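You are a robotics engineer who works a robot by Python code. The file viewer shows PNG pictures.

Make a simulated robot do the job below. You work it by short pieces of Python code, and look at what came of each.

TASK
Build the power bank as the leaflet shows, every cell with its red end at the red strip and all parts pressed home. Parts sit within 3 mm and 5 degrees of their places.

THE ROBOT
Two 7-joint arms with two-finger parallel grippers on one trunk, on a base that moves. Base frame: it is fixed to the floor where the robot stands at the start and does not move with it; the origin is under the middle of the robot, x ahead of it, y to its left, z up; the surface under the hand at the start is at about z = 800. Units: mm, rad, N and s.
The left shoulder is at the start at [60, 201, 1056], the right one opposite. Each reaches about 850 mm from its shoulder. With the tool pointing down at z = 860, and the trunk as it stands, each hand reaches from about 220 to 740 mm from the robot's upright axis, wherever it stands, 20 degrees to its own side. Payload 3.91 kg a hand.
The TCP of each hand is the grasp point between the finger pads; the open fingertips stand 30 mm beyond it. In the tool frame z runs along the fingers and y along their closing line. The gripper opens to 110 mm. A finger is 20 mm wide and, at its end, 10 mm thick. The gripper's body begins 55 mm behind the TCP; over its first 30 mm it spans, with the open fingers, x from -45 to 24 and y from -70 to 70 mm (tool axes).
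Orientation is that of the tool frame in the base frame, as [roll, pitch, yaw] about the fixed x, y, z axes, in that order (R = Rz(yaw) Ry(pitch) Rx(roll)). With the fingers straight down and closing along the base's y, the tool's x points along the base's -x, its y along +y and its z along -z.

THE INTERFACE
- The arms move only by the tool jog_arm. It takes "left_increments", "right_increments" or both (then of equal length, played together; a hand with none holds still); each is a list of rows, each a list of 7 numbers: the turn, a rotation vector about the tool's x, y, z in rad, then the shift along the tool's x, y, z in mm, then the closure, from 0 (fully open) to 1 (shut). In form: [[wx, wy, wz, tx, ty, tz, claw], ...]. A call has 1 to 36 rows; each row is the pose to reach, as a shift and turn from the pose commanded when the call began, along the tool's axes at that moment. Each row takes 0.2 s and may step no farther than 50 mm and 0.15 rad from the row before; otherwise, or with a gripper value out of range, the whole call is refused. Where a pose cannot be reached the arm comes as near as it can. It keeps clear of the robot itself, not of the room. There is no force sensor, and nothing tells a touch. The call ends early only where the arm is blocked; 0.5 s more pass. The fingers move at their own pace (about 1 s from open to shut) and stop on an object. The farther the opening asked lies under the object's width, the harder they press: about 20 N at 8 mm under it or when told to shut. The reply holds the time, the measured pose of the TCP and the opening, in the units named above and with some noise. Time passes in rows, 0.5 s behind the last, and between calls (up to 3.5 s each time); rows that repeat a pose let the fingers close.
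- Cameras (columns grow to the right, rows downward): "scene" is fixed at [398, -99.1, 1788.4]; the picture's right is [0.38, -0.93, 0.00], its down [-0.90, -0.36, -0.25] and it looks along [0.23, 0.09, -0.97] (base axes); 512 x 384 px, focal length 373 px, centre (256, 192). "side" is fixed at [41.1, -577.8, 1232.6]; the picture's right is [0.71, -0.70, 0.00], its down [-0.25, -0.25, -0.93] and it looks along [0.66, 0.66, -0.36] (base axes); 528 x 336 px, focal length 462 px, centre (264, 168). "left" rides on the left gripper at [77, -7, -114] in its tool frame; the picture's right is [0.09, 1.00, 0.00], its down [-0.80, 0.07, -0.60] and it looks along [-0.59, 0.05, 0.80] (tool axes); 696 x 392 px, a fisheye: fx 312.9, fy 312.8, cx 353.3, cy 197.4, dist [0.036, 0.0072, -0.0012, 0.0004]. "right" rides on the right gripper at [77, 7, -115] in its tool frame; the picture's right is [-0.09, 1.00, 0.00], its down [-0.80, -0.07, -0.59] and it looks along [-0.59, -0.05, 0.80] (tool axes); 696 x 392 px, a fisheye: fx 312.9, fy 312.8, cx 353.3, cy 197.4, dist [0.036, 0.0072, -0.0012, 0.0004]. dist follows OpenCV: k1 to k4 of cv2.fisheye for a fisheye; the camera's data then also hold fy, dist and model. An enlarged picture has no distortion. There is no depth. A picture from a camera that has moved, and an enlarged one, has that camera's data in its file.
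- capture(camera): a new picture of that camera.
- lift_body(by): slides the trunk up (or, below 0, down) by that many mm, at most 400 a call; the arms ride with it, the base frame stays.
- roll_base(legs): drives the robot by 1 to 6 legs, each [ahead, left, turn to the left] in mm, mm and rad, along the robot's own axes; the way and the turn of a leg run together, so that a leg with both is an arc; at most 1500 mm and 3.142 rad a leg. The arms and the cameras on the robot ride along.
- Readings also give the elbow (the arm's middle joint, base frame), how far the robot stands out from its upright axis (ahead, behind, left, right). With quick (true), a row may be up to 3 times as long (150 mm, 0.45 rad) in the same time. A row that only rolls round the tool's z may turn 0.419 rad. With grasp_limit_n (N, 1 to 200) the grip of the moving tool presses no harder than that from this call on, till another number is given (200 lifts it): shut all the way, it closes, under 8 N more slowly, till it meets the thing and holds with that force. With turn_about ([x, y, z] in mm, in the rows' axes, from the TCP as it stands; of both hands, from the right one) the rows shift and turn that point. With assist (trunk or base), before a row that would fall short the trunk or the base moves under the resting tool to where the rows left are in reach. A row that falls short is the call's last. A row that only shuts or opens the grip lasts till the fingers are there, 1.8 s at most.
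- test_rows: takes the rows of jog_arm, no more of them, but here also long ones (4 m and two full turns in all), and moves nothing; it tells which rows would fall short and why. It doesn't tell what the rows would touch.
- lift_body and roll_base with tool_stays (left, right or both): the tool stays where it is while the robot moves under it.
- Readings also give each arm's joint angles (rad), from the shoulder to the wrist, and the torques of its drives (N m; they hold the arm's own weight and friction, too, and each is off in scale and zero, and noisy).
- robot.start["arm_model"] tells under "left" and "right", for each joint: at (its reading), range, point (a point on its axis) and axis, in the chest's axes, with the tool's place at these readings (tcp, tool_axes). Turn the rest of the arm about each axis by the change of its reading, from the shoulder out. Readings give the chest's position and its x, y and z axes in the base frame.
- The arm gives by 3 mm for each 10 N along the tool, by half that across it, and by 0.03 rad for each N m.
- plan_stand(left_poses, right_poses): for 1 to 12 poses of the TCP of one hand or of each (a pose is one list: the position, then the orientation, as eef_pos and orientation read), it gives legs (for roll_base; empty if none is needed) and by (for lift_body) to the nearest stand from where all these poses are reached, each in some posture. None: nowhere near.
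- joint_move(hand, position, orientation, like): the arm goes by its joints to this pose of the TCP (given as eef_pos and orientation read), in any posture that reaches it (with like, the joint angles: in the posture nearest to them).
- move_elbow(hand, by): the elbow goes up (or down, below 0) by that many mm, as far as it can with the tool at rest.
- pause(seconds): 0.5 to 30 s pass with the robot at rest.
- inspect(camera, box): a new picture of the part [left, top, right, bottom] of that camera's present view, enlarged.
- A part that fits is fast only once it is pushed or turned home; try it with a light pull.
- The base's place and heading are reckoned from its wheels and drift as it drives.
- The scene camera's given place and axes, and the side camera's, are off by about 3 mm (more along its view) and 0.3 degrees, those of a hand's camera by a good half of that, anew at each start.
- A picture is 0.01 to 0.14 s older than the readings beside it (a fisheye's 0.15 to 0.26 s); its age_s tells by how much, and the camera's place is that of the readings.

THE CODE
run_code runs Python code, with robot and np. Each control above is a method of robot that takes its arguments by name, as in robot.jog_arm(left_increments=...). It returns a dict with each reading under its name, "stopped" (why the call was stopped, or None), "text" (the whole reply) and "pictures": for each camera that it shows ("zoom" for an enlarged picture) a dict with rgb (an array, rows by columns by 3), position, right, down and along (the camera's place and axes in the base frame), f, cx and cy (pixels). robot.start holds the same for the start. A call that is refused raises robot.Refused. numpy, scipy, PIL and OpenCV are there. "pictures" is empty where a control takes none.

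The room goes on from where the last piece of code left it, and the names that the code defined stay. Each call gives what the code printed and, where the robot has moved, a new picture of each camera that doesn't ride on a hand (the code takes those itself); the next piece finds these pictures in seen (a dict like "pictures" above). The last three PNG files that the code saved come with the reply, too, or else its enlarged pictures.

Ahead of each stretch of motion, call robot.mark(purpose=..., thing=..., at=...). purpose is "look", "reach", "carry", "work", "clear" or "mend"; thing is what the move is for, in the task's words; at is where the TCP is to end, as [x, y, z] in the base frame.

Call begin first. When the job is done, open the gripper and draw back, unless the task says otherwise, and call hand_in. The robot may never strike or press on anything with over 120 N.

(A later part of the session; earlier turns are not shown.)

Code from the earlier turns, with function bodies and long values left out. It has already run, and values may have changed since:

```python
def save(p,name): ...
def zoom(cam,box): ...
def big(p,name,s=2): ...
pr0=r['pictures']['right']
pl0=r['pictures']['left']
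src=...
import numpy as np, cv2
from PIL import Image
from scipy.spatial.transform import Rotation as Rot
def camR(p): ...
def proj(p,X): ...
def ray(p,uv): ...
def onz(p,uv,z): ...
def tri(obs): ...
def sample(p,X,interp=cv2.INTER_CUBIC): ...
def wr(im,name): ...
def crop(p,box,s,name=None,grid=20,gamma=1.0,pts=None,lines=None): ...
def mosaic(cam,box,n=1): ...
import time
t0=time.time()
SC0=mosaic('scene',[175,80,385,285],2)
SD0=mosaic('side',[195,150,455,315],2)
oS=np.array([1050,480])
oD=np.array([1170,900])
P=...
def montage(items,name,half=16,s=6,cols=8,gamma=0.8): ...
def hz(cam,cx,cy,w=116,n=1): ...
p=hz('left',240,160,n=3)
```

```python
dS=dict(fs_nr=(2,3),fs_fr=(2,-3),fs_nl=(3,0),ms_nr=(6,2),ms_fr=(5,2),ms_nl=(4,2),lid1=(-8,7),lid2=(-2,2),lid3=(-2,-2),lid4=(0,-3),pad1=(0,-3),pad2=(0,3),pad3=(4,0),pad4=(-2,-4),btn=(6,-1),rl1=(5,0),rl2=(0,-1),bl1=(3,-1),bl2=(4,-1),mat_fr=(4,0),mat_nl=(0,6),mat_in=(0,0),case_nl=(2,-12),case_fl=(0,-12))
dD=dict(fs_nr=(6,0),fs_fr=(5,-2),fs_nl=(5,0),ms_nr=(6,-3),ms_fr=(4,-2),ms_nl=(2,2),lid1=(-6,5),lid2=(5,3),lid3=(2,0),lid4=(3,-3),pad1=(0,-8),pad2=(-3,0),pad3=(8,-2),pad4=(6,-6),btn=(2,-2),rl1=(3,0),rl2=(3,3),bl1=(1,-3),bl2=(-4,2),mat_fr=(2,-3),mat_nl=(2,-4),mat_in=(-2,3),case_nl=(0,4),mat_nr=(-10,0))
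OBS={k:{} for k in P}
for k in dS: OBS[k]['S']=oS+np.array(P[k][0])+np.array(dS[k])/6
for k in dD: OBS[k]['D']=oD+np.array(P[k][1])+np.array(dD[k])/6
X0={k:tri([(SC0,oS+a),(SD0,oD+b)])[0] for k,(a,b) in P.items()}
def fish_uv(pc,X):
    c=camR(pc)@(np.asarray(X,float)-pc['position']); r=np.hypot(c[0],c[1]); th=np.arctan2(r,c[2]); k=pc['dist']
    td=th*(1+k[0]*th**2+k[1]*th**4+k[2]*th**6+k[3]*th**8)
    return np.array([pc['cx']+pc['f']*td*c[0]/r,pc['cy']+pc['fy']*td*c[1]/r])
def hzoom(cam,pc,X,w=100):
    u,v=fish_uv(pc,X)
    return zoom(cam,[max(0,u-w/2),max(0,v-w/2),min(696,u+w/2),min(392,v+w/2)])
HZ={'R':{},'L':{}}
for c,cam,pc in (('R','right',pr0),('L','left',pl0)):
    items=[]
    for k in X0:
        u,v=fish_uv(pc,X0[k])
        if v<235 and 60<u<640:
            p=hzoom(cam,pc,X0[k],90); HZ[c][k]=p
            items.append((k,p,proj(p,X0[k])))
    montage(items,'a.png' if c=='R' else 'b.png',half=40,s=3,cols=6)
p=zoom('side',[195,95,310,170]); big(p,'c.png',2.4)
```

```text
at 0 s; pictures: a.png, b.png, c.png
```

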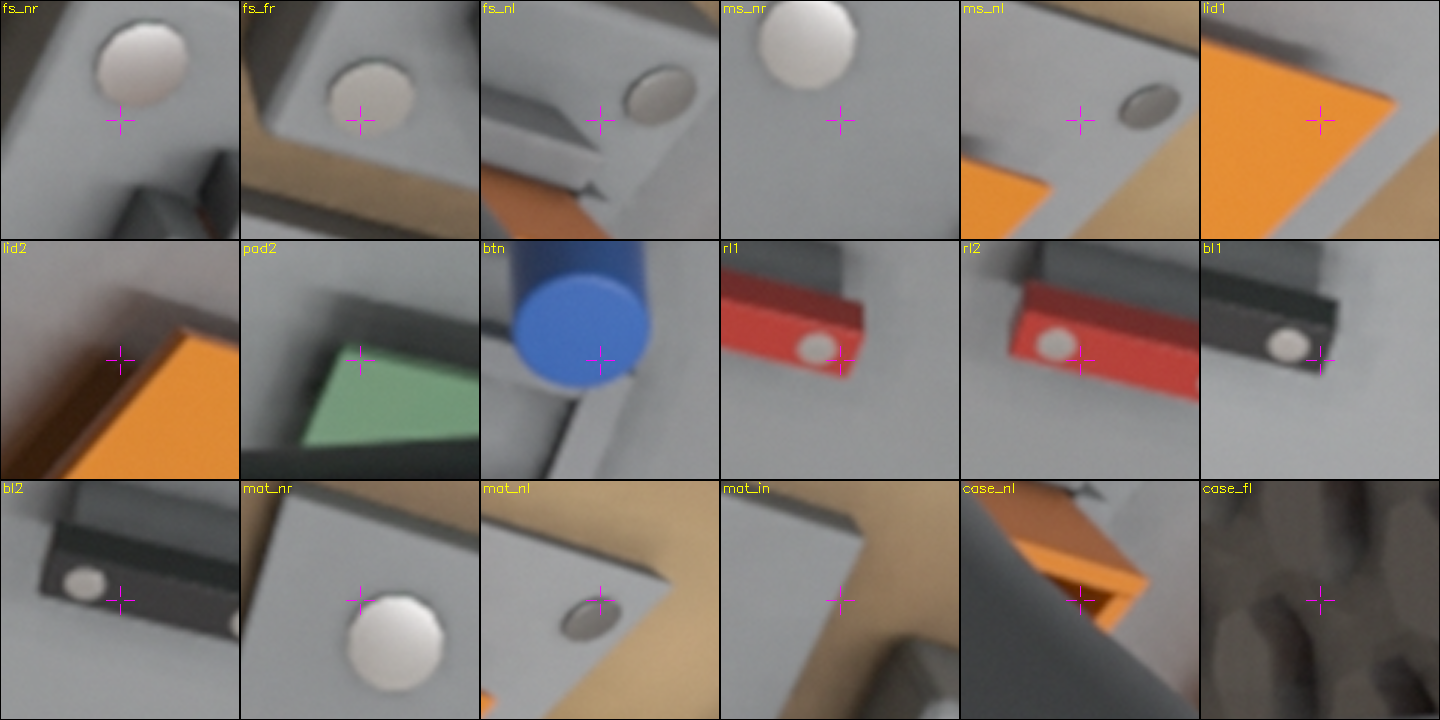

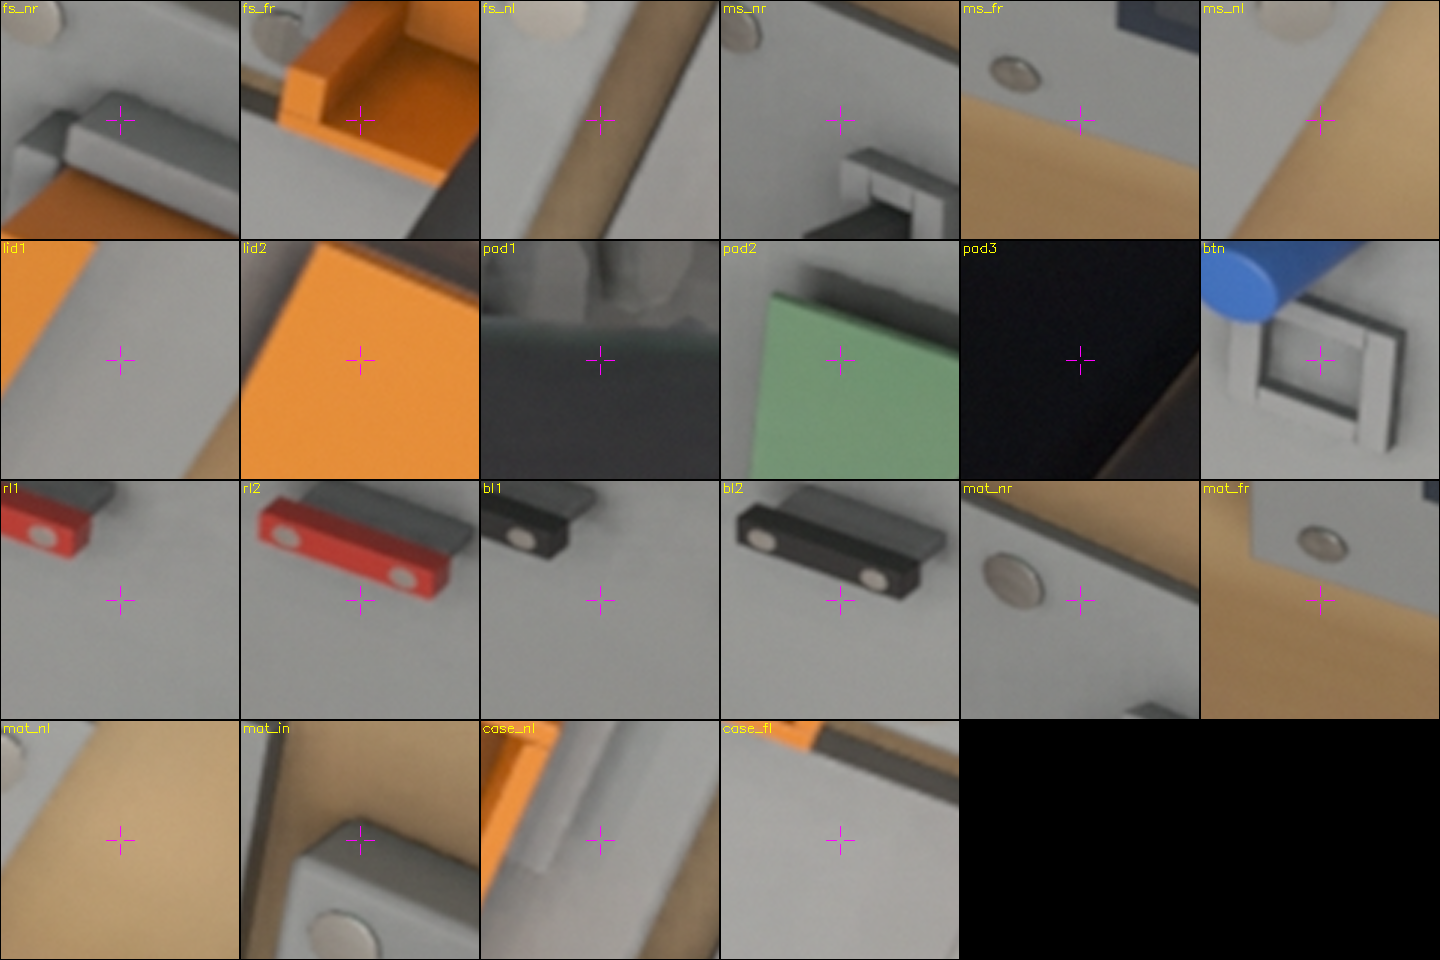

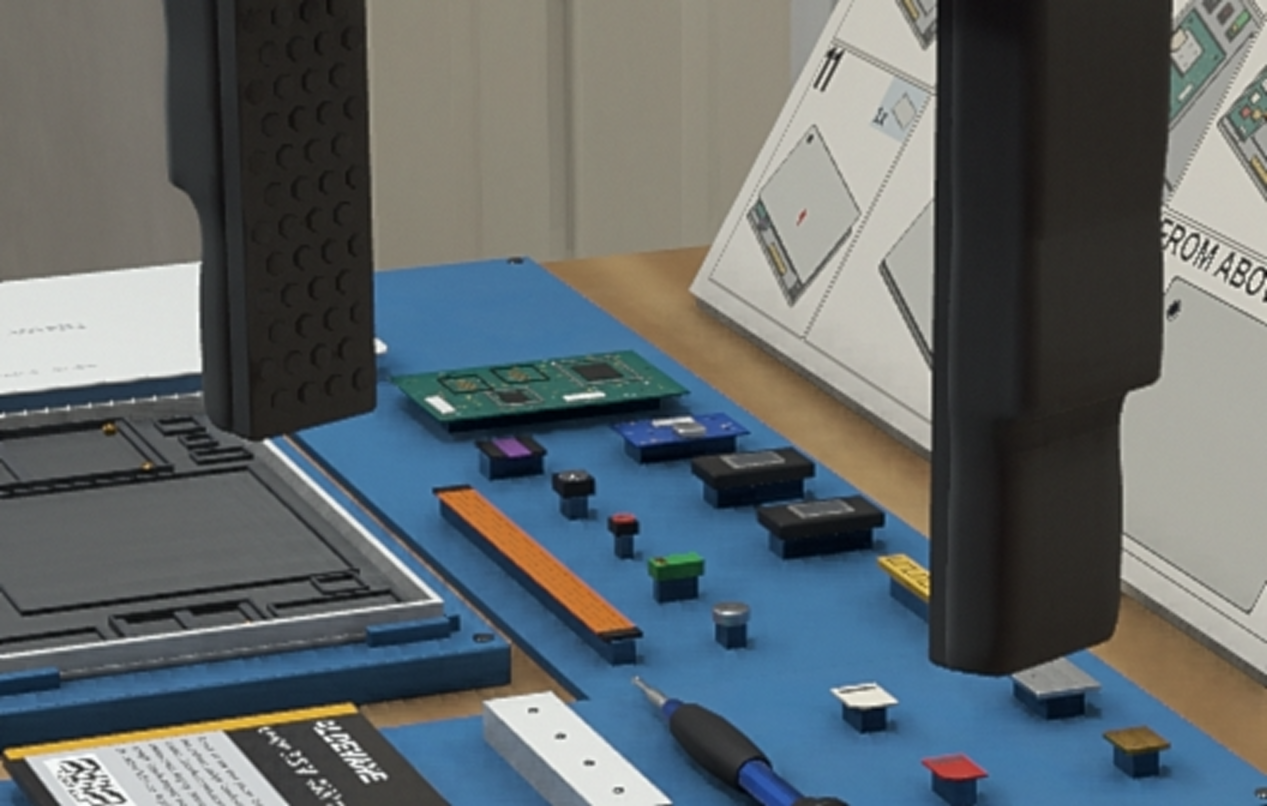

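```python
from scipy.optimize import least_squares
dR=dict(fs_nr=(22,-56),fs_fr=(11,-22),fs_nl=(61,-25),ms_nr=(-33,-79),ms_nl=(69,-14),lid1=(77,-18),lid2=(67,-30),pad2=(-15,-17),btn=(-18,-29),rl1=(-23,-11),rl2=(-24,-15),bl1=(-31,-15),bl2=(-35,-17),mat_nl=(73,-16),mat_in=(26,-62),case_nl=(69,-22))
dL=dict(ms_fr=(-64,-46),pad2=(-68,-67),rl1=(-79,-64),rl2=(-74,-64),bl1=(-80,-62),bl2=(-78,-60),mat_fr=(-68,-44))
def nuv(p,uv): return (np.asarray(uv,float)-[p['cx'],p['cy']])/p['f']
NO={}  # (cam,key)->(normalised uv, f)
for k in OBS:
    for c,p in (('S',SC0),('D',SD0)):
        if c in OBS[k]: NO[(c,k)]=(nuv(p,OBS[k][c]),p['f']/0.4)
for c,d in (('R',dR),('L',dL)):
    for k in d:
        p=HZ[c][k]; NO[(c,k)]=(nuv(p,proj(p,X0[k])+np.array(d[k])/3),p['f']/0.8)
CAM0={'S':SC0,'D':SD0,'R':pr0,'L':pl0}
PRI={'S':[3,3,6,.0052,.0052,.0052],'D':[3,3,6,.0052,.0052,.0052],'R':[1.7,1.7,2.5,.003,.003,.003],'L':[1.7,1.7,2.5,.003,.003,.003]}
LEVEL=[['fs_nr','fs_fr','fs_nl'],['ms_nr','ms_fr','ms_nl'],['lid1','lid2','lid3','lid4'],['pad1','pad2','pad3','pad4'],['rl1','rl2','bl1','bl2'],['mat_nr','mat_fr','mat_nl','mat_in'],['case_nl','case_fl']]
def corr(p,d):
    R=camR(p); q=dict(p); q['position']=np.asarray(p['position'])+np.asarray(d[:3])@R
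    R2=Rot.from_rotvec(d[3:6]).as_matrix()@R; q['right'],q['down'],q['along']=R2; return q
def BA():
    keys=sorted({k for c,k in NO}); cs=list(CAM0)
    def un(x): return {c:x[6*i:6*i+6]*PRI[c] for i,c in enumerate(cs)},{k:x[6*len(cs)+3*i:6*len(cs)+3*i+3] for i,k in enumerate(keys)}
    def f(x):
        D,X=un(x); C={c:corr(CAM0[c],D[c]) for c in cs}; RR={c:camR(C[c]) for c in cs}; r=[]
        for (c,k),(n,w) in NO.items():
            v=RR[c]@(X[k]-C[c]['position']); r+=list((v[:2]/v[2]-n)*w)
        r+=list(x[:6*len(cs)])
        for g in LEVEL:
            z=np.array([X[k][2] for k in g]); r+=list((z-z.mean())/0.05)
        return np.array(r)
    x0=np.concatenate([np.zeros(6*len(cs))]+[X0[k] for k in keys])
    s=least_squares(f,x0,loss='soft_l1',f_scale=2.0); D,X=un(s.x)
    r=s.fun[:2*len(NO)].reshape(-1,2)
    print('rms',np.sqrt((r**2).mean()),[(k,v.round(1)) for k,v in zip(NO,r) if np.abs(v).max()>2.5])
    for c in cs: print(c,D[c][:3].round(2),np.degrees(D[c][3:]).round(3))
    return D,X
DC,XB=BA()
for k in XB: print(k,XB[k].round(2))
items=[]
for k in XB:
    u,v=fish_uv(pl0,XB[k])
    if k in HZ['L']:
        p=HZ['L'][k]; items.append((k,p,proj(corr(p,DC['L']),XB[k])))
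montage(items,'a.png',half=25,s=4,cols=6); itemsL=items
```

```text
rms 0.6172225777999741 [(('R', 'pad2'), array([-0.1,  2.7]))]
S [-3.96  1.31 -5.16] [ 0.341 -0.176  0.238]
D [-2.49 -3.13 -1.84] [ 0.085  0.037 -0.042]
R [-1.23 -1.58  4.  ] [0.077 0.016 0.166]
L [-0.47  2.14  0.58] [ 0.196  0.007 -0.036]
bl1 [ 638.38 -242.1   814.18]
bl2 [ 633.77 -253.2   814.16]
btn [ 587.19 -182.18  820.98]
case_fl [669.05  55.54 833.48]
case_nl [595.2   86.01 833.48]
fs_fr [ 608.45 -112.44  811.79]
fs_nl [590.65  96.66 811.79]
fs_nr [519.43 -75.61 811.79]
lid1 [636.65 199.36 813.73]
lid2 [605.98 125.15 813.76]
lid3 [763.32  60.05 813.75]
lid4 [794.26 134.14 813.76]
mat_fr [ 741.39 -313.74  802.8 ]
mat_in [503.79 -82.08 802.81]
mat_nl [630.48 223.58 802.82]
mat_nr [ 456.98 -195.66  802.81]
ms_fr [ 737.66 -302.68  803.69]
ms_nl [633.84 215.32 803.69]
ms_nr [ 466.11 -190.15  803.71]
pad1 [740.48 -94.07 811.35]
pad2 [ 695.18 -204.59  811.34]
pad3 [ 763.74 -233.05  811.35]
pad4 [ 810.04 -121.73  811.35]
rl1 [ 653.78 -204.93  814.17]
rl2 [ 649.13 -216.09  814.17]
at 0 s; pictures: a.png
```

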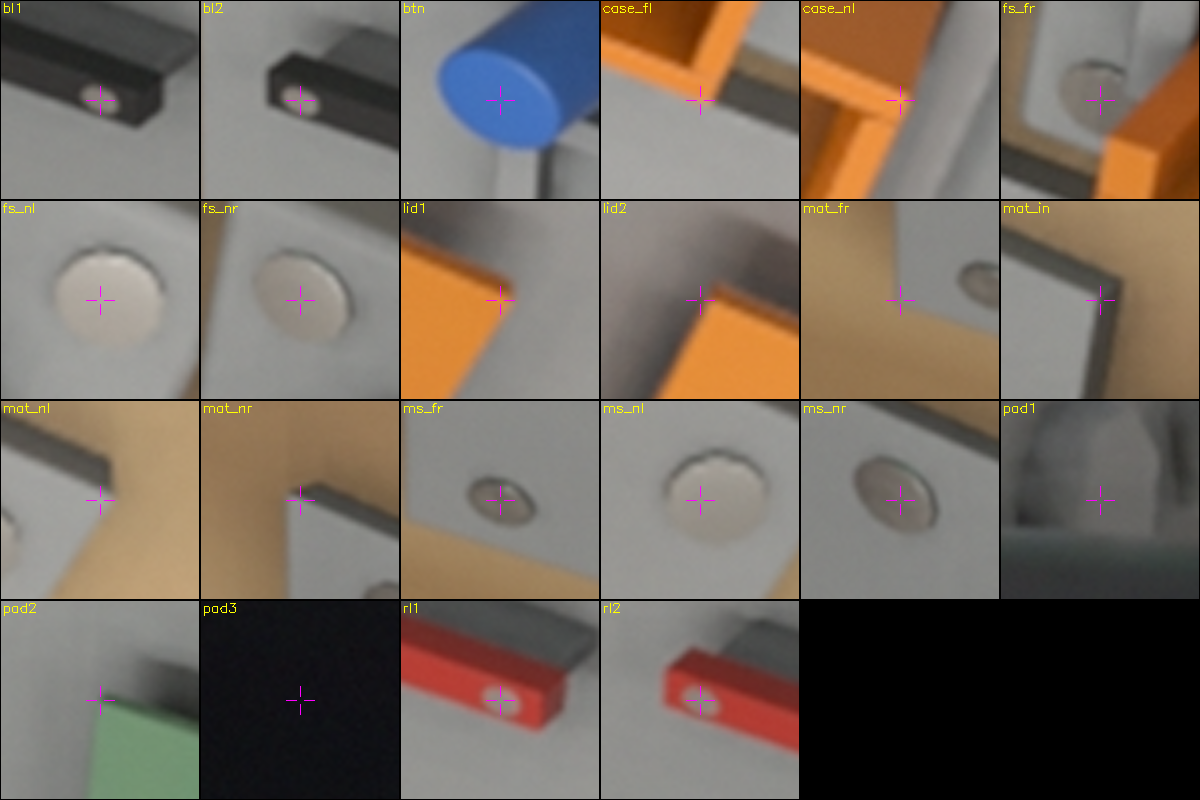

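```python
dL2=dict(btn=(-1,-1),case_fl=(11,2),case_nl=(10,2),fs_nl=(9,-2),fs_nr=(2,-3),lid1=(13,-2),lid2=(11,-3),mat_in=(1,-4),mat_nl=(13,-6),mat_nr=(-13,-6),ms_nl=(16,-3),ms_nr=(-6,-5))
for k,p,uv in itemsL:
    if k in dL2: NO[('L',k)]=(nuv(p,uv+np.array(dL2[k])/4),p['f']/0.7)
DC,XB=BA()
st=robot.start
def pose(r,h): return np.array(r[h+'_eef_pos'],float),Rot.from_euler('xyz',r[h+'_orientation']).as_matrix()
TP0={'R':pose(st,'right'),'L':pose(st,'left')}
items=[];FI={}
for c,cam,pc in (('R','right',pr0),('L','left',pl0)):
    t,R=TP0[c]
    print(c,'cam in tool',R.T@(pc['position']-t), (camR(pc)@R).round(4))
    for sy in (-1,1):
        p=hzoom(cam,pc,t+R@[0,sy*55,30],90)
        for sx in (1,-1):
            X=t+R@[sx*10,sy*55,30]; uv=proj(corr(p,DC[c]),X); items.append((f'{c} {sx} {sy}',p,uv)); FI[(c,c,sx,sy)]=(p,uv)
montage(items,'a.png',half=40,s=4,cols=4,gamma=0.5)
items=[]
for c in 'RL':
    t,R=TP0[c]
    for sy in (-1,1):
        u,v=proj(robot.start['pictures']['side'],t+R@[0,sy*55,30]); p=zoom('side',[int(u)-44,int(v)-28,int(u)+44,int(v)+28])
        for sx in (1,-1):
            X=t+R@[sx*10,sy*55,30]; uv=proj(corr(p,DC['D']),X); items.append((f'{c} {sx} {sy}',p,uv)); FI[('D',c,sx,sy)]=(p,uv)
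montage(items,'b.png',half=40,s=4,cols=4,gamma=0.6)
p=zoom('scene',[90,190,175,254]); big(p,'c.png',2.4)
```

```text
rms 0.5929229723102823 [(('R', 'pad2'), array([-0.3,  2.7]))]
S [-4.51  0.72 -6.55] [ 0.334 -0.199  0.241]
D [-2.46 -3.45 -2.68] [ 0.074  0.03  -0.036]
R [-1.05 -1.19  3.55] [0.09  0.021 0.163]
L [-0.71  1.37  1.03] [ 0.356  0.002 -0.055]
R cam in tool [  77.01111798    6.91380074 -115.11896918] [[-9.020e-02  9.959e-01 -3.000e-04]
 [-8.003e-01 -7.260e-02 -5.952e-01]
 [-5.928e-01 -5.350e-02  8.036e-01]]
L cam in tool [  78.71727988   -7.77827277 -114.745973  ] [[ 9.000e-02  9.959e-01  4.000e-04]
 [-8.001e-01  7.250e-02 -5.954e-01]
 [-5.930e-01  5.320e-02  8.034e-01]]
at 0 s; pictures: a.png, b.png, c.png
```

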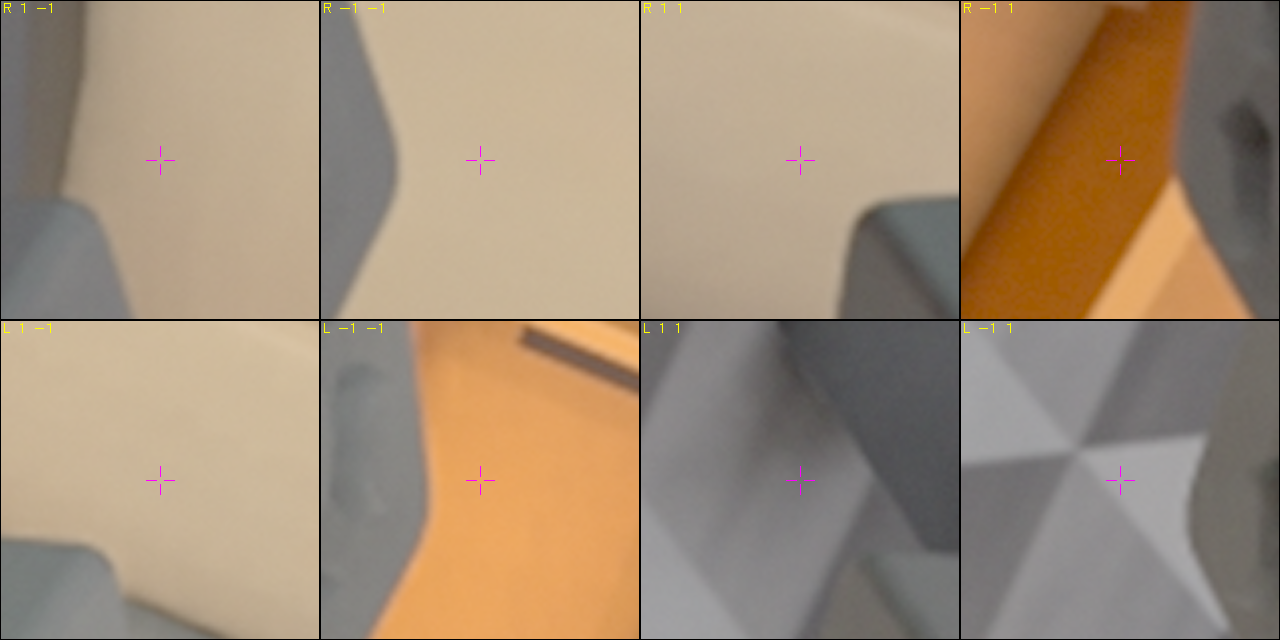

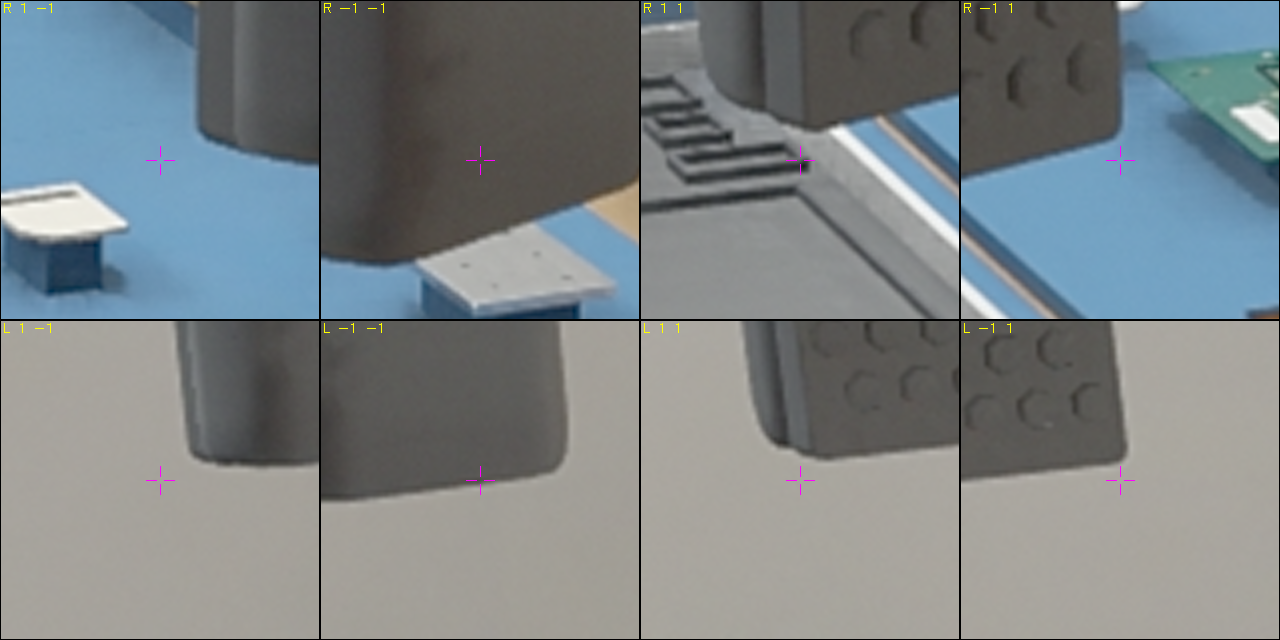

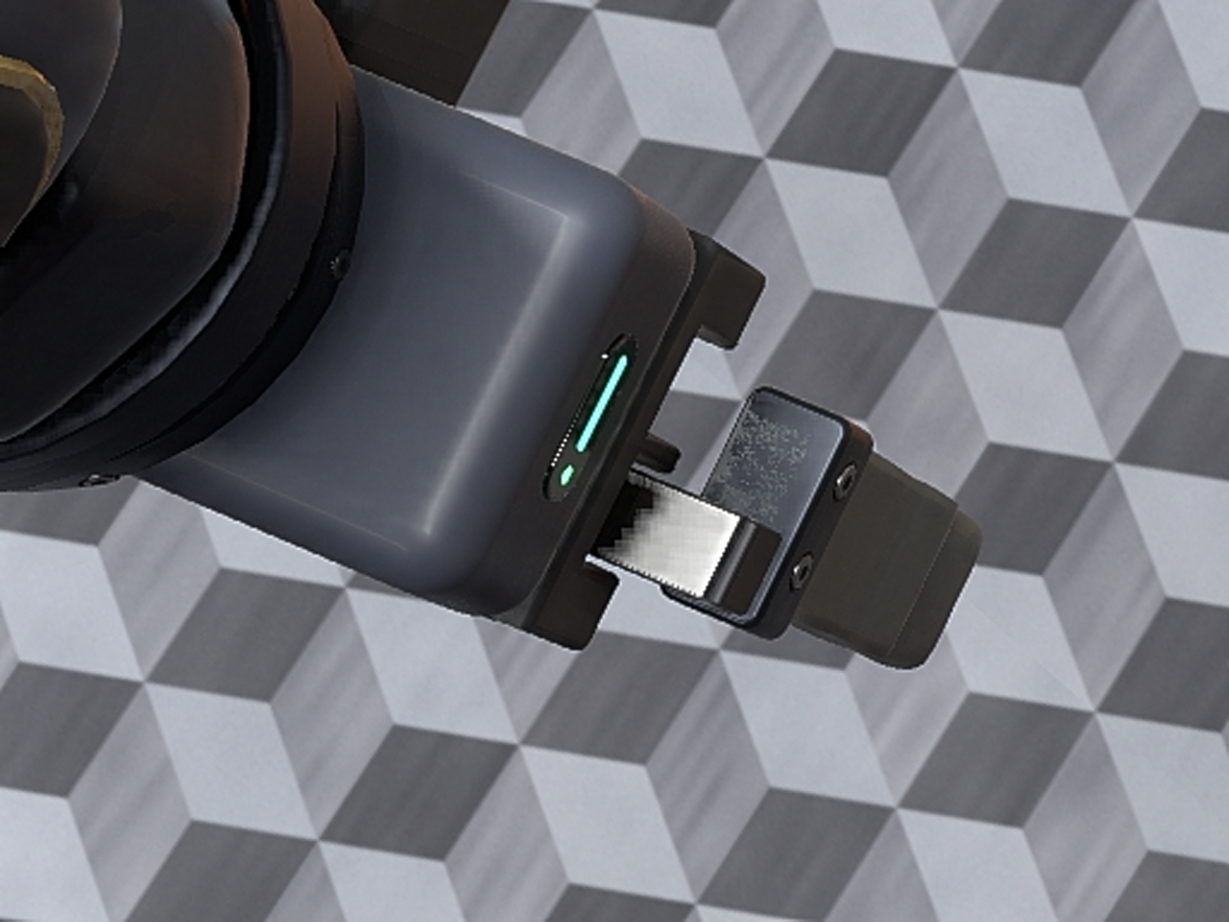

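```python
for i in range(3):
    r=robot.capture(camera='left'); print({k:v for k,v in r.items() if k!='pictures'}, r['pictures']['left']['position'], r['pictures']['left']['along'])
print([m for m in dir(robot) if not m.startswith('_')])
print(robot.start['text'])
r=robot.test_rows(right_increments=[[0,0,0,-200,50,230,0]]); print(r)
```

```text
{'stopped': None, 'text': 'taken', 'taken': ''} [ 332.8  163.8 1253.8] [ 0.5915  0.0526 -0.8046]
{'stopped': None, 'text': 'taken', 'taken': ''} [ 332.8  163.8 1253.8] [ 0.5915  0.0526 -0.8046]
{'stopped': None, 'text': 'taken', 'taken': ''} [ 332.8  163.8 1253.8] [ 0.5915  0.0526 -0.8046]
['Refused', 'start']
clock: 0.0
left_eef_pos: [411.3, 171.5, 1138.9]
left_orientation: [-3.142, -0.002, 3.14]
left_opening: 110.0
left_joint angles: [-0.391, 0.204, -0.049, 1.593, -0.321, 1.471, 0.394]
left_joint torques: [-2.96, -7.81, 1.66, -7.06, 0.04, 0.04, -0.01]
left_elbow: [122.2, 292.6, 1374.2]
right_eef_pos: [406.4, -182.8, 1091.4]
right_orientation: [3.141, -0.001, -3.141]
right_opening: 110.1
right_joint angles: [-0.152, 0.202, 0.154, 1.735, -0.375, 1.333, 0.417]
right_joint torques: [-3.01, -7.89, 2.33, -5.78, 0.06, 0.03, -0.06]
right_elbow: [126.9, -303.7, 1370.2]
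trunk travel left (down, up): [-500.0, 90.0]
robot x, y, heading: [1.3, -2.5, 0.001]
stands out: [461.0, 287.0, 361.0, 376.0]
chest position: [0.8, -0.2, 1055.5]
chest axes: [[1.0, 0.0, -0.0015], [0.0, 1.0, 0.0], [0.0015, 0.0, 1.0]]
{'stopped': None, 'text': 'every row is in reach', 'every row is in reach': '', 'pictures': {}}
at 0 s; pictures: scene, side
```

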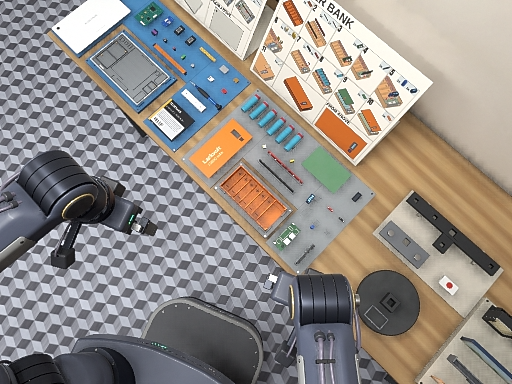

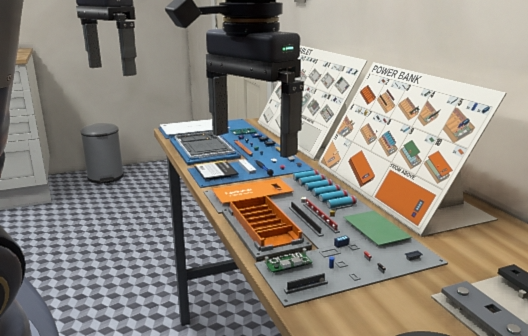

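```python
dF={('R','R',1,-1):(-70,36),('R','R',-1,-1):(-77,12),('R','R',1,1):(56,45),('R','R',-1,1):(50,18),
('L','L',1,-1):(-50,64),('L','L',-1,-1):(-47,35),('L','L',1,1):(58,73),('L','L',-1,1):(63,42),
('D','R',1,-1):(37,-22),('D','R',1,1):(6,-26),('D','R',-1,1):(2,-23),('D','L',1,-1):(30,-17),('D','L',1,1):(10,-19),('D','L',-1,1):(8,-19)}
NF={k:(nuv(FI[k][0],FI[k][1]+np.array(d)/4),FI[k][0]['f']/1.2) for k,d in dF.items()}
def BA2():
    keys=sorted({k for c,k in NO}); cs=list(CAM0); n0=6*len(cs); n1=n0+3*len(keys)
    def un(x):
        H={}
        for i,c in enumerate('RL'):
            e=x[n1+6*i:n1+6*i+6]; H[c]=(TP0[c][0]+0.7*e[:3],Rot.from_rotvec(0.002*e[3:]).as_matrix()@TP0[c][1])
        return {c:x[6*i:6*i+6]*PRI[c] for i,c in enumerate(cs)},{k:x[n0+3*i:n0+3*i+3] for i,k in enumerate(keys)},H,np.array([10,56,30])+x[n1+12:]*[0.7,1.5,0.3]
    def f(x):
        D,X,H,G=un(x); C={c:corr(CAM0[c],D[c]) for c in cs}; RR={c:camR(C[c]) for c in cs}; r=[]
        for (c,k),(n,w) in NO.items():
            v=RR[c]@(X[k]-C[c]['position']); r+=list((v[:2]/v[2]-n)*w)
        for (c,h,sx,sy),(n,w) in NF.items():
            v=RR[c]@(H[h][0]+H[h][1]@(G*[sx,sy,1])-C[c]['position']); r+=list((v[:2]/v[2]-n)*w)
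        r+=list(x[:n0])+list(x[n1:])
        for g in LEVEL:
            z=np.array([X[k][2] for k in g]); r+=list((z-z.mean())/0.05)
        return np.array(r)
    x0=np.concatenate([np.zeros(n0)]+[XB[k] for k in keys]+[np.zeros(15)])
    s=least_squares(f,x0,loss='soft_l1',f_scale=2.0); D,X,H,G=un(s.x)
    r=s.fun[:2*len(NO)+2*len(NF)].reshape(-1,2)
    print('rms',np.sqrt((r**2).mean()),[(k,v.round(1)) for k,v in zip(list(NO)+list(NF),r) if np.abs(v).max()>1.8])
    for c in cs: print(c,D[c][:3].round(2),np.degrees(D[c][3:]).round(3))
    print('G',G,'H',s.x[n1:n1+12].round(2))
    return D,X,H,G
DC,XB,HB,GF=BA2()
for k in XB: print(k,XB[k].round(2))
for a,b in (('mat_nr','mat_nl'),('ms_nr','ms_nl'),('fs_nr','fs_nl'),('ms_nr','ms_fr'),('fs_nr','fs_fr'),('case_nl','case_fl'),('lid1','lid4'),('lid2','lid3'),('lid2','lid1'),('pad2','pad1'),('pad2','pad3')):
    d=XB[b]-XB[a]; print(a,b,np.linalg.norm(d).round(2),np.degrees(np.arctan2(d[1],d[0])).round(3))
HE={}
for c in 'RL':
    q=corr(CAM0[c],DC[c]); t,R=HB[c]; HE[c]=(R.T@(q['position']-t),camR(q)@R); print(c,HE[c])
```

```text
rms 0.5989600917425076 [(('D', 'lid1'), array([-0.2, -2.5])), (('S', 'pad3'), array([ 1.8, -0.6])), (('S', 'pad4'), array([-2.3,  0.2])), (('R', 'lid2'), array([-0.2,  2.4])), (('R', 'pad2'), array([-0.1,  3.3]))]
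S [-3.97  1.12 -4.98] [ 0.385 -0.123  0.291]
D [-2.6  -2.26 -1.65] [ 0.05   0.101 -0.008]
R [-1.07 -1.4   3.88] [-0.031 -0.035  0.22 ]
L [-0.8   0.84  1.24] [ 0.247 -0.025 -0.02 ]
G [ 9.7106324  56.03060091 29.97110251] H [-0.13 -0.1   0.18  0.    0.09 -0.85  0.25  0.16  0.04  0.08  0.05  0.39]
bl1 [ 637.75 -241.38  813.92]
bl2 [ 633.15 -252.49  813.9 ]
btn [ 586.52 -181.56  820.72]
case_fl [668.2   56.3  833.26]
case_nl [594.33  86.64 833.26]
fs_fr [ 607.7  -111.8   811.53]
fs_nl [589.72  97.26 811.54]
fs_nr [518.69 -75.06 811.53]
lid1 [635.55 199.97 813.59]
lid2 [604.94 125.74 813.61]
lid3 [762.3   60.83 813.61]
lid4 [793.15 134.94 813.62]
mat_fr [ 740.73 -312.87  802.65]
mat_in [503.02 -81.57 802.64]
mat_nl [629.27 224.15 802.66]
mat_nr [ 456.14 -195.43  802.68]
ms_fr [ 737.03 -301.81  803.46]
ms_nl [632.76 216.03 803.46]
ms_nr [ 465.45 -189.72  803.48]
pad1 [739.63 -93.27 811.18]
pad2 [ 694.43 -203.84  811.18]
pad3 [ 763.01 -232.19  811.19]
pad4 [ 809.18 -120.84  811.19]
rl1 [ 653.09 -204.22  813.91]
rl2 [ 648.46 -215.37  813.91]
mat_nr mat_nl 453.91 67.577
ms_nr ms_nl 438.88 67.592
fs_nr fs_nl 186.38 67.602
ms_nr ms_fr 293.81 -22.428
fs_nr fs_fr 96.29 -22.429
case_nl case_fl 79.86 -22.333
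lid1 lid4 170.49 -22.421
lid2 lid3 170.22 -22.416
lid2 lid1 80.29 67.593
pad2 pad1 119.45 67.766
pad2 pad3 74.21 -22.456
R (array([  75.86989145,    5.68141932, -111.01800013]), array([[-0.08506917,  0.99637388,  0.00152704],
       [-0.80097913, -0.0674749 , -0.59487777],
       [-0.59261764, -0.05182888,  0.80381472]]))
L (array([  77.43747679,   -8.48732219, -114.21643904]), array([[ 8.91713974e-02,  9.96016296e-01,  1.06417243e-05],
       [-7.97609876e-01,  7.14148565e-02, -5.98931052e-01],
       [-5.96545848e-01,  5.33990309e-02,  8.00800596e-01]]))
at 0 s; pictures: none, as the robot has not moved
```

```python
TH=np.radians(-22.42); RT=Rot.from_euler('z',TH).as_matrix(); OT=(XB['fs_fr']+XB['fs_nl'])/2; OT[2]=0
def b2t(X): return (np.asarray(X,float)-OT)@RT
def t2b(U): return np.asarray(U,float)@RT.T+OT
def camT(p,d=None):
    q=corr(p,d) if d is not None else dict(p)
    R=camR(q)@RT; q['position']=b2t(q['position']); q['right'],q['down'],q['along']=R; return q
S0=camT(SC0,DC['S']); D0=camT(SD0,DC['D'])
XT={k:b2t(v) for k,v in XB.items()}
for k in XT: print(k,XT[k].round(2))
def ortho(p,u0,u1,v0,v1,z,s,name=None,grid=10,gamma=0.85,boxes=None):
    # picture: up=+u, left=+v
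    W=int((v1-v0)*s); H=int((u1-u0)*s)
    vv,uu=np.meshgrid(v1-(np.arange(W)+.5)/s,u1-(np.arange(H)+.5)/s)
    im=sample(p,np.stack([uu,vv,np.full_like(uu,z)],-1))
    im=(255*(np.clip(im,0,255)/255)**gamma).astype(np.uint8).copy()
    if grid:
        for v in np.arange(np.ceil(v0/grid)*grid,v1,grid):
            x=int((v1-v)*s); cv2.line(im,(x,0),(x,8),(255,255,0),1); cv2.putText(im,str(int(v)),(x+2,20),0,0.4,(255,255,0),1)
            for u in np.arange(np.ceil(u0/grid)*grid,u1,grid):
                y=int((u1-u)*s); cv2.circle(im,(x,y),1,(255,255,255),-1)
        for u in np.arange(np.ceil(u0/grid)*grid,u1,grid):
            y=int((u1-u)*s); cv2.line(im,(0,y),(8,y),(255,255,0),1); cv2.putText(im,str(int(u)),(10,y+4),0,0.4,(255,255,0),1)
    if name: wr(im,name)
    return im
ortho(S0,-70,240,-260,250,808,2.6,'a.png',20)
ortho(S0,-50,50,-100,100,833.3,7,'b.png',10)
print(OT, b2t([0,0,0]),S0['position'],D0['position'])
```

```text
bl1 [ 125.38 -201.53  813.92]
bl2 [ 125.36 -213.55  813.9 ]
btn [  55.21 -165.77  820.72]
case_fl [ 39.99  85.26 833.26]
case_nl [-39.87  85.14 833.26]
fs_fr [ 48.18 -93.2  811.53]
fs_nl [-48.18  93.2  811.54]
fs_nr [-48.11 -93.18 811.53]
lid1 [-44.99 205.62 813.59]
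lid2 [-44.97 125.33 813.61]
lid3 [125.25 125.35 813.61]
lid4 [125.5  205.62 813.62]
mat_fr [ 247.84 -228.34  802.65]
mat_in [ -60.12 -105.18  802.64]
mat_nl [-60.01 225.59 802.66]
mat_nr [ -60.03 -228.32  802.68]
ms_fr [ 240.21 -219.52  803.46]
ms_nl [-53.69 219.4  803.46]
ms_nr [ -53.6  -219.48  803.48]
pad1 [163.07 -25.76 811.18]
pad2 [ 163.46 -145.21  811.18]
pad3 [ 237.67 -145.25  811.19]
pad4 [237.88 -24.71 811.19]
rl1 [ 125.39 -161.32  813.91]
rl2 [ 125.36 -173.4   813.91]
[598.70854242  -7.2672176    0.        ] [-556.22560157 -221.62538524    0.        ] [-154.94164379 -160.23028386 1792.95109157] [-300.55502746 -739.77915434 1235.29760745]
at 0 s; pictures: a.png, b.png
```

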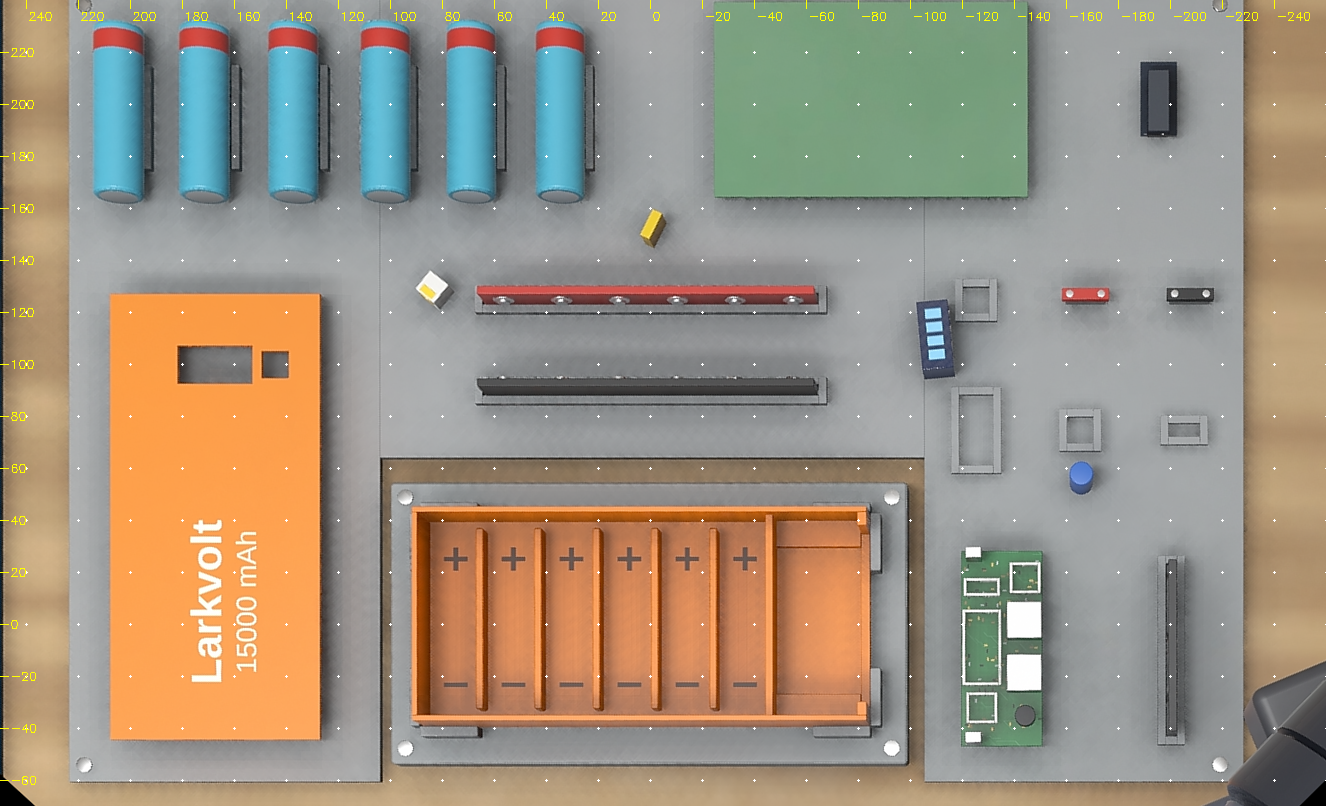

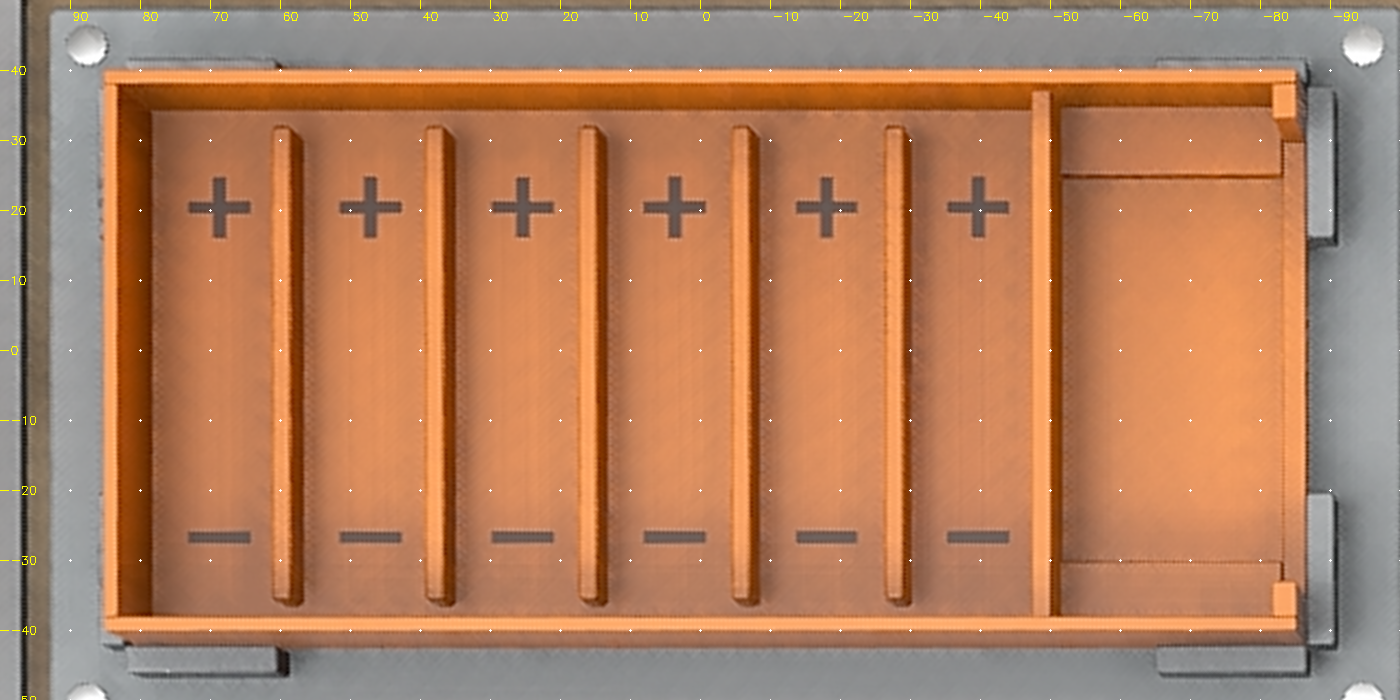

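```python
def hmosaic(cam,pc,box,f=1800,step=80,w=100):
    l,t,r,b=box; ps=[]
    for y in np.arange(t,max(t+1,b-w+step),step):
        for x in np.arange(l,max(l+1,r-w+step),step):
            ps.append(zoom(cam,[x,y,min(696,x+w),min(392,y+w)]))
    return merge(ps,f)
def merge(ps,f):
    ext=np.array([[(-p['cx'])/p['f'],(-p['cy'])/p['f'],(p['rgb'].shape[1]-p['cx'])/p['f'],(p['rgb'].shape[0]-p['cy'])/p['f']] for p in ps])
    x0,y0,x1,y1=ext[:,0].min(),ext[:,1].min(),ext[:,2].max(),ext[:,3].max()
    W=int((x1-x0)*f);H=int((y1-y0)*f); cx=-x0*f; cy=-y0*f
    acc=np.zeros((H,W,3),np.float32); wt=np.zeros((H,W),np.float32)
    for p in ps:
        h,w_=p['rgb'].shape[:2]; k=p['f']/f
        M=np.array([[k,0,(0.5-cx)*k+p['cx']-0.5],[0,k,(0.5-cy)*k+p['cy']-0.5]])
        ww=np.outer(np.minimum(np.minimum(np.arange(h),h-1-np.arange(h)),40),np.minimum(np.minimum(np.arange(w_),w_-1-np.arange(w_)),40)).astype(np.float32)
        a=cv2.warpAffine(p['rgb'].astype(np.float32),M,(W,H),flags=cv2.INTER_CUBIC|cv2.WARP_INVERSE_MAP,borderMode=cv2.BORDER_REPLICATE)
        b=cv2.warpAffine(ww,M,(W,H),flags=cv2.INTER_LINEAR|cv2.WARP_INVERSE_MAP)
        acc+=a*b[...,None]; wt+=b
    q=dict(ps[0]); q['rgb']=acc/np.maximum(wt,1e-6)[...,None]; q['f']=f; q['cx']=cx; q['cy']=cy; return q
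R0=camT(hmosaic('right',pr0,[305,85,580,245]),DC['R']); L0=camT(hmosaic('left',pl0,[115,75,380,240]),DC['L'])
def vplane(p,axis,c,a0,a1,z0,z1,s,name=None,grid=5,gamma=0.7):
    # axis 'v': plane v=c, right=+u ; axis 'u': plane u=c, right=-v
    W=int((a1-a0)*s); H=int((z1-z0)*s)
    a=(a0+(np.arange(W)+.5)/s) if axis=='v' else (a1-(np.arange(W)+.5)/s)
    aa,zz=np.meshgrid(a,z1-(np.arange(H)+.5)/s)
    X=np.stack([aa,np.full_like(aa,c),zz],-1) if axis=='v' else np.stack([np.full_like(aa,c),aa,zz],-1)
    im=(255*(np.clip(sample(p,X),0,255)/255)**gamma).astype(np.uint8).copy()
    for v in np.arange(np.ceil(a0/grid)*grid,a1,grid):
        x=int(((v-a0) if axis=='v' else (a1-v))*s); cv2.line(im,(x,0),(x,8),(255,255,0),1); cv2.putText(im,str(int(v)),(x+2,20),0,0.4,(255,255,0),1)
        for z in np.arange(np.ceil(z0/grid)*grid,z1,grid): cv2.circle(im,(x,int((z1-z)*s)),1,(255,255,255),-1)
    for z in np.arange(np.ceil(z0/grid)*grid,z1,grid):
        y=int((z1-z)*s); cv2.line(im,(0,y),(8,y),(255,255,0),1); cv2.putText(im,str(int(z)),(10,y+4),0,0.4,(255,255,0),1)
    if name: wr(im,name)
    return im
a=vplane(D0,'v',-85.1,-52,52,797,840,12); b=vplane(D0,'v',-49.2,-52,52,805,840,12); c=vplane(D0,'v',-27.3,-52,52,810,840,12)
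wr(np.vstack([a,b,c]),'a.png')
a=vplane(D0,'v',60.3,-52,52,805,840,12); b=vplane(D0,'v',83.1,-52,52,805,840,12); c=vplane(L0,'u',38,-20,84,805,840,12)
wr(np.vstack([a,b,c]),'b.png')
ortho(R0,-50,45,-225,-30,811,7,'c.png')
```

```text
at 0 s; pictures: a.png, b.png, c.png
```

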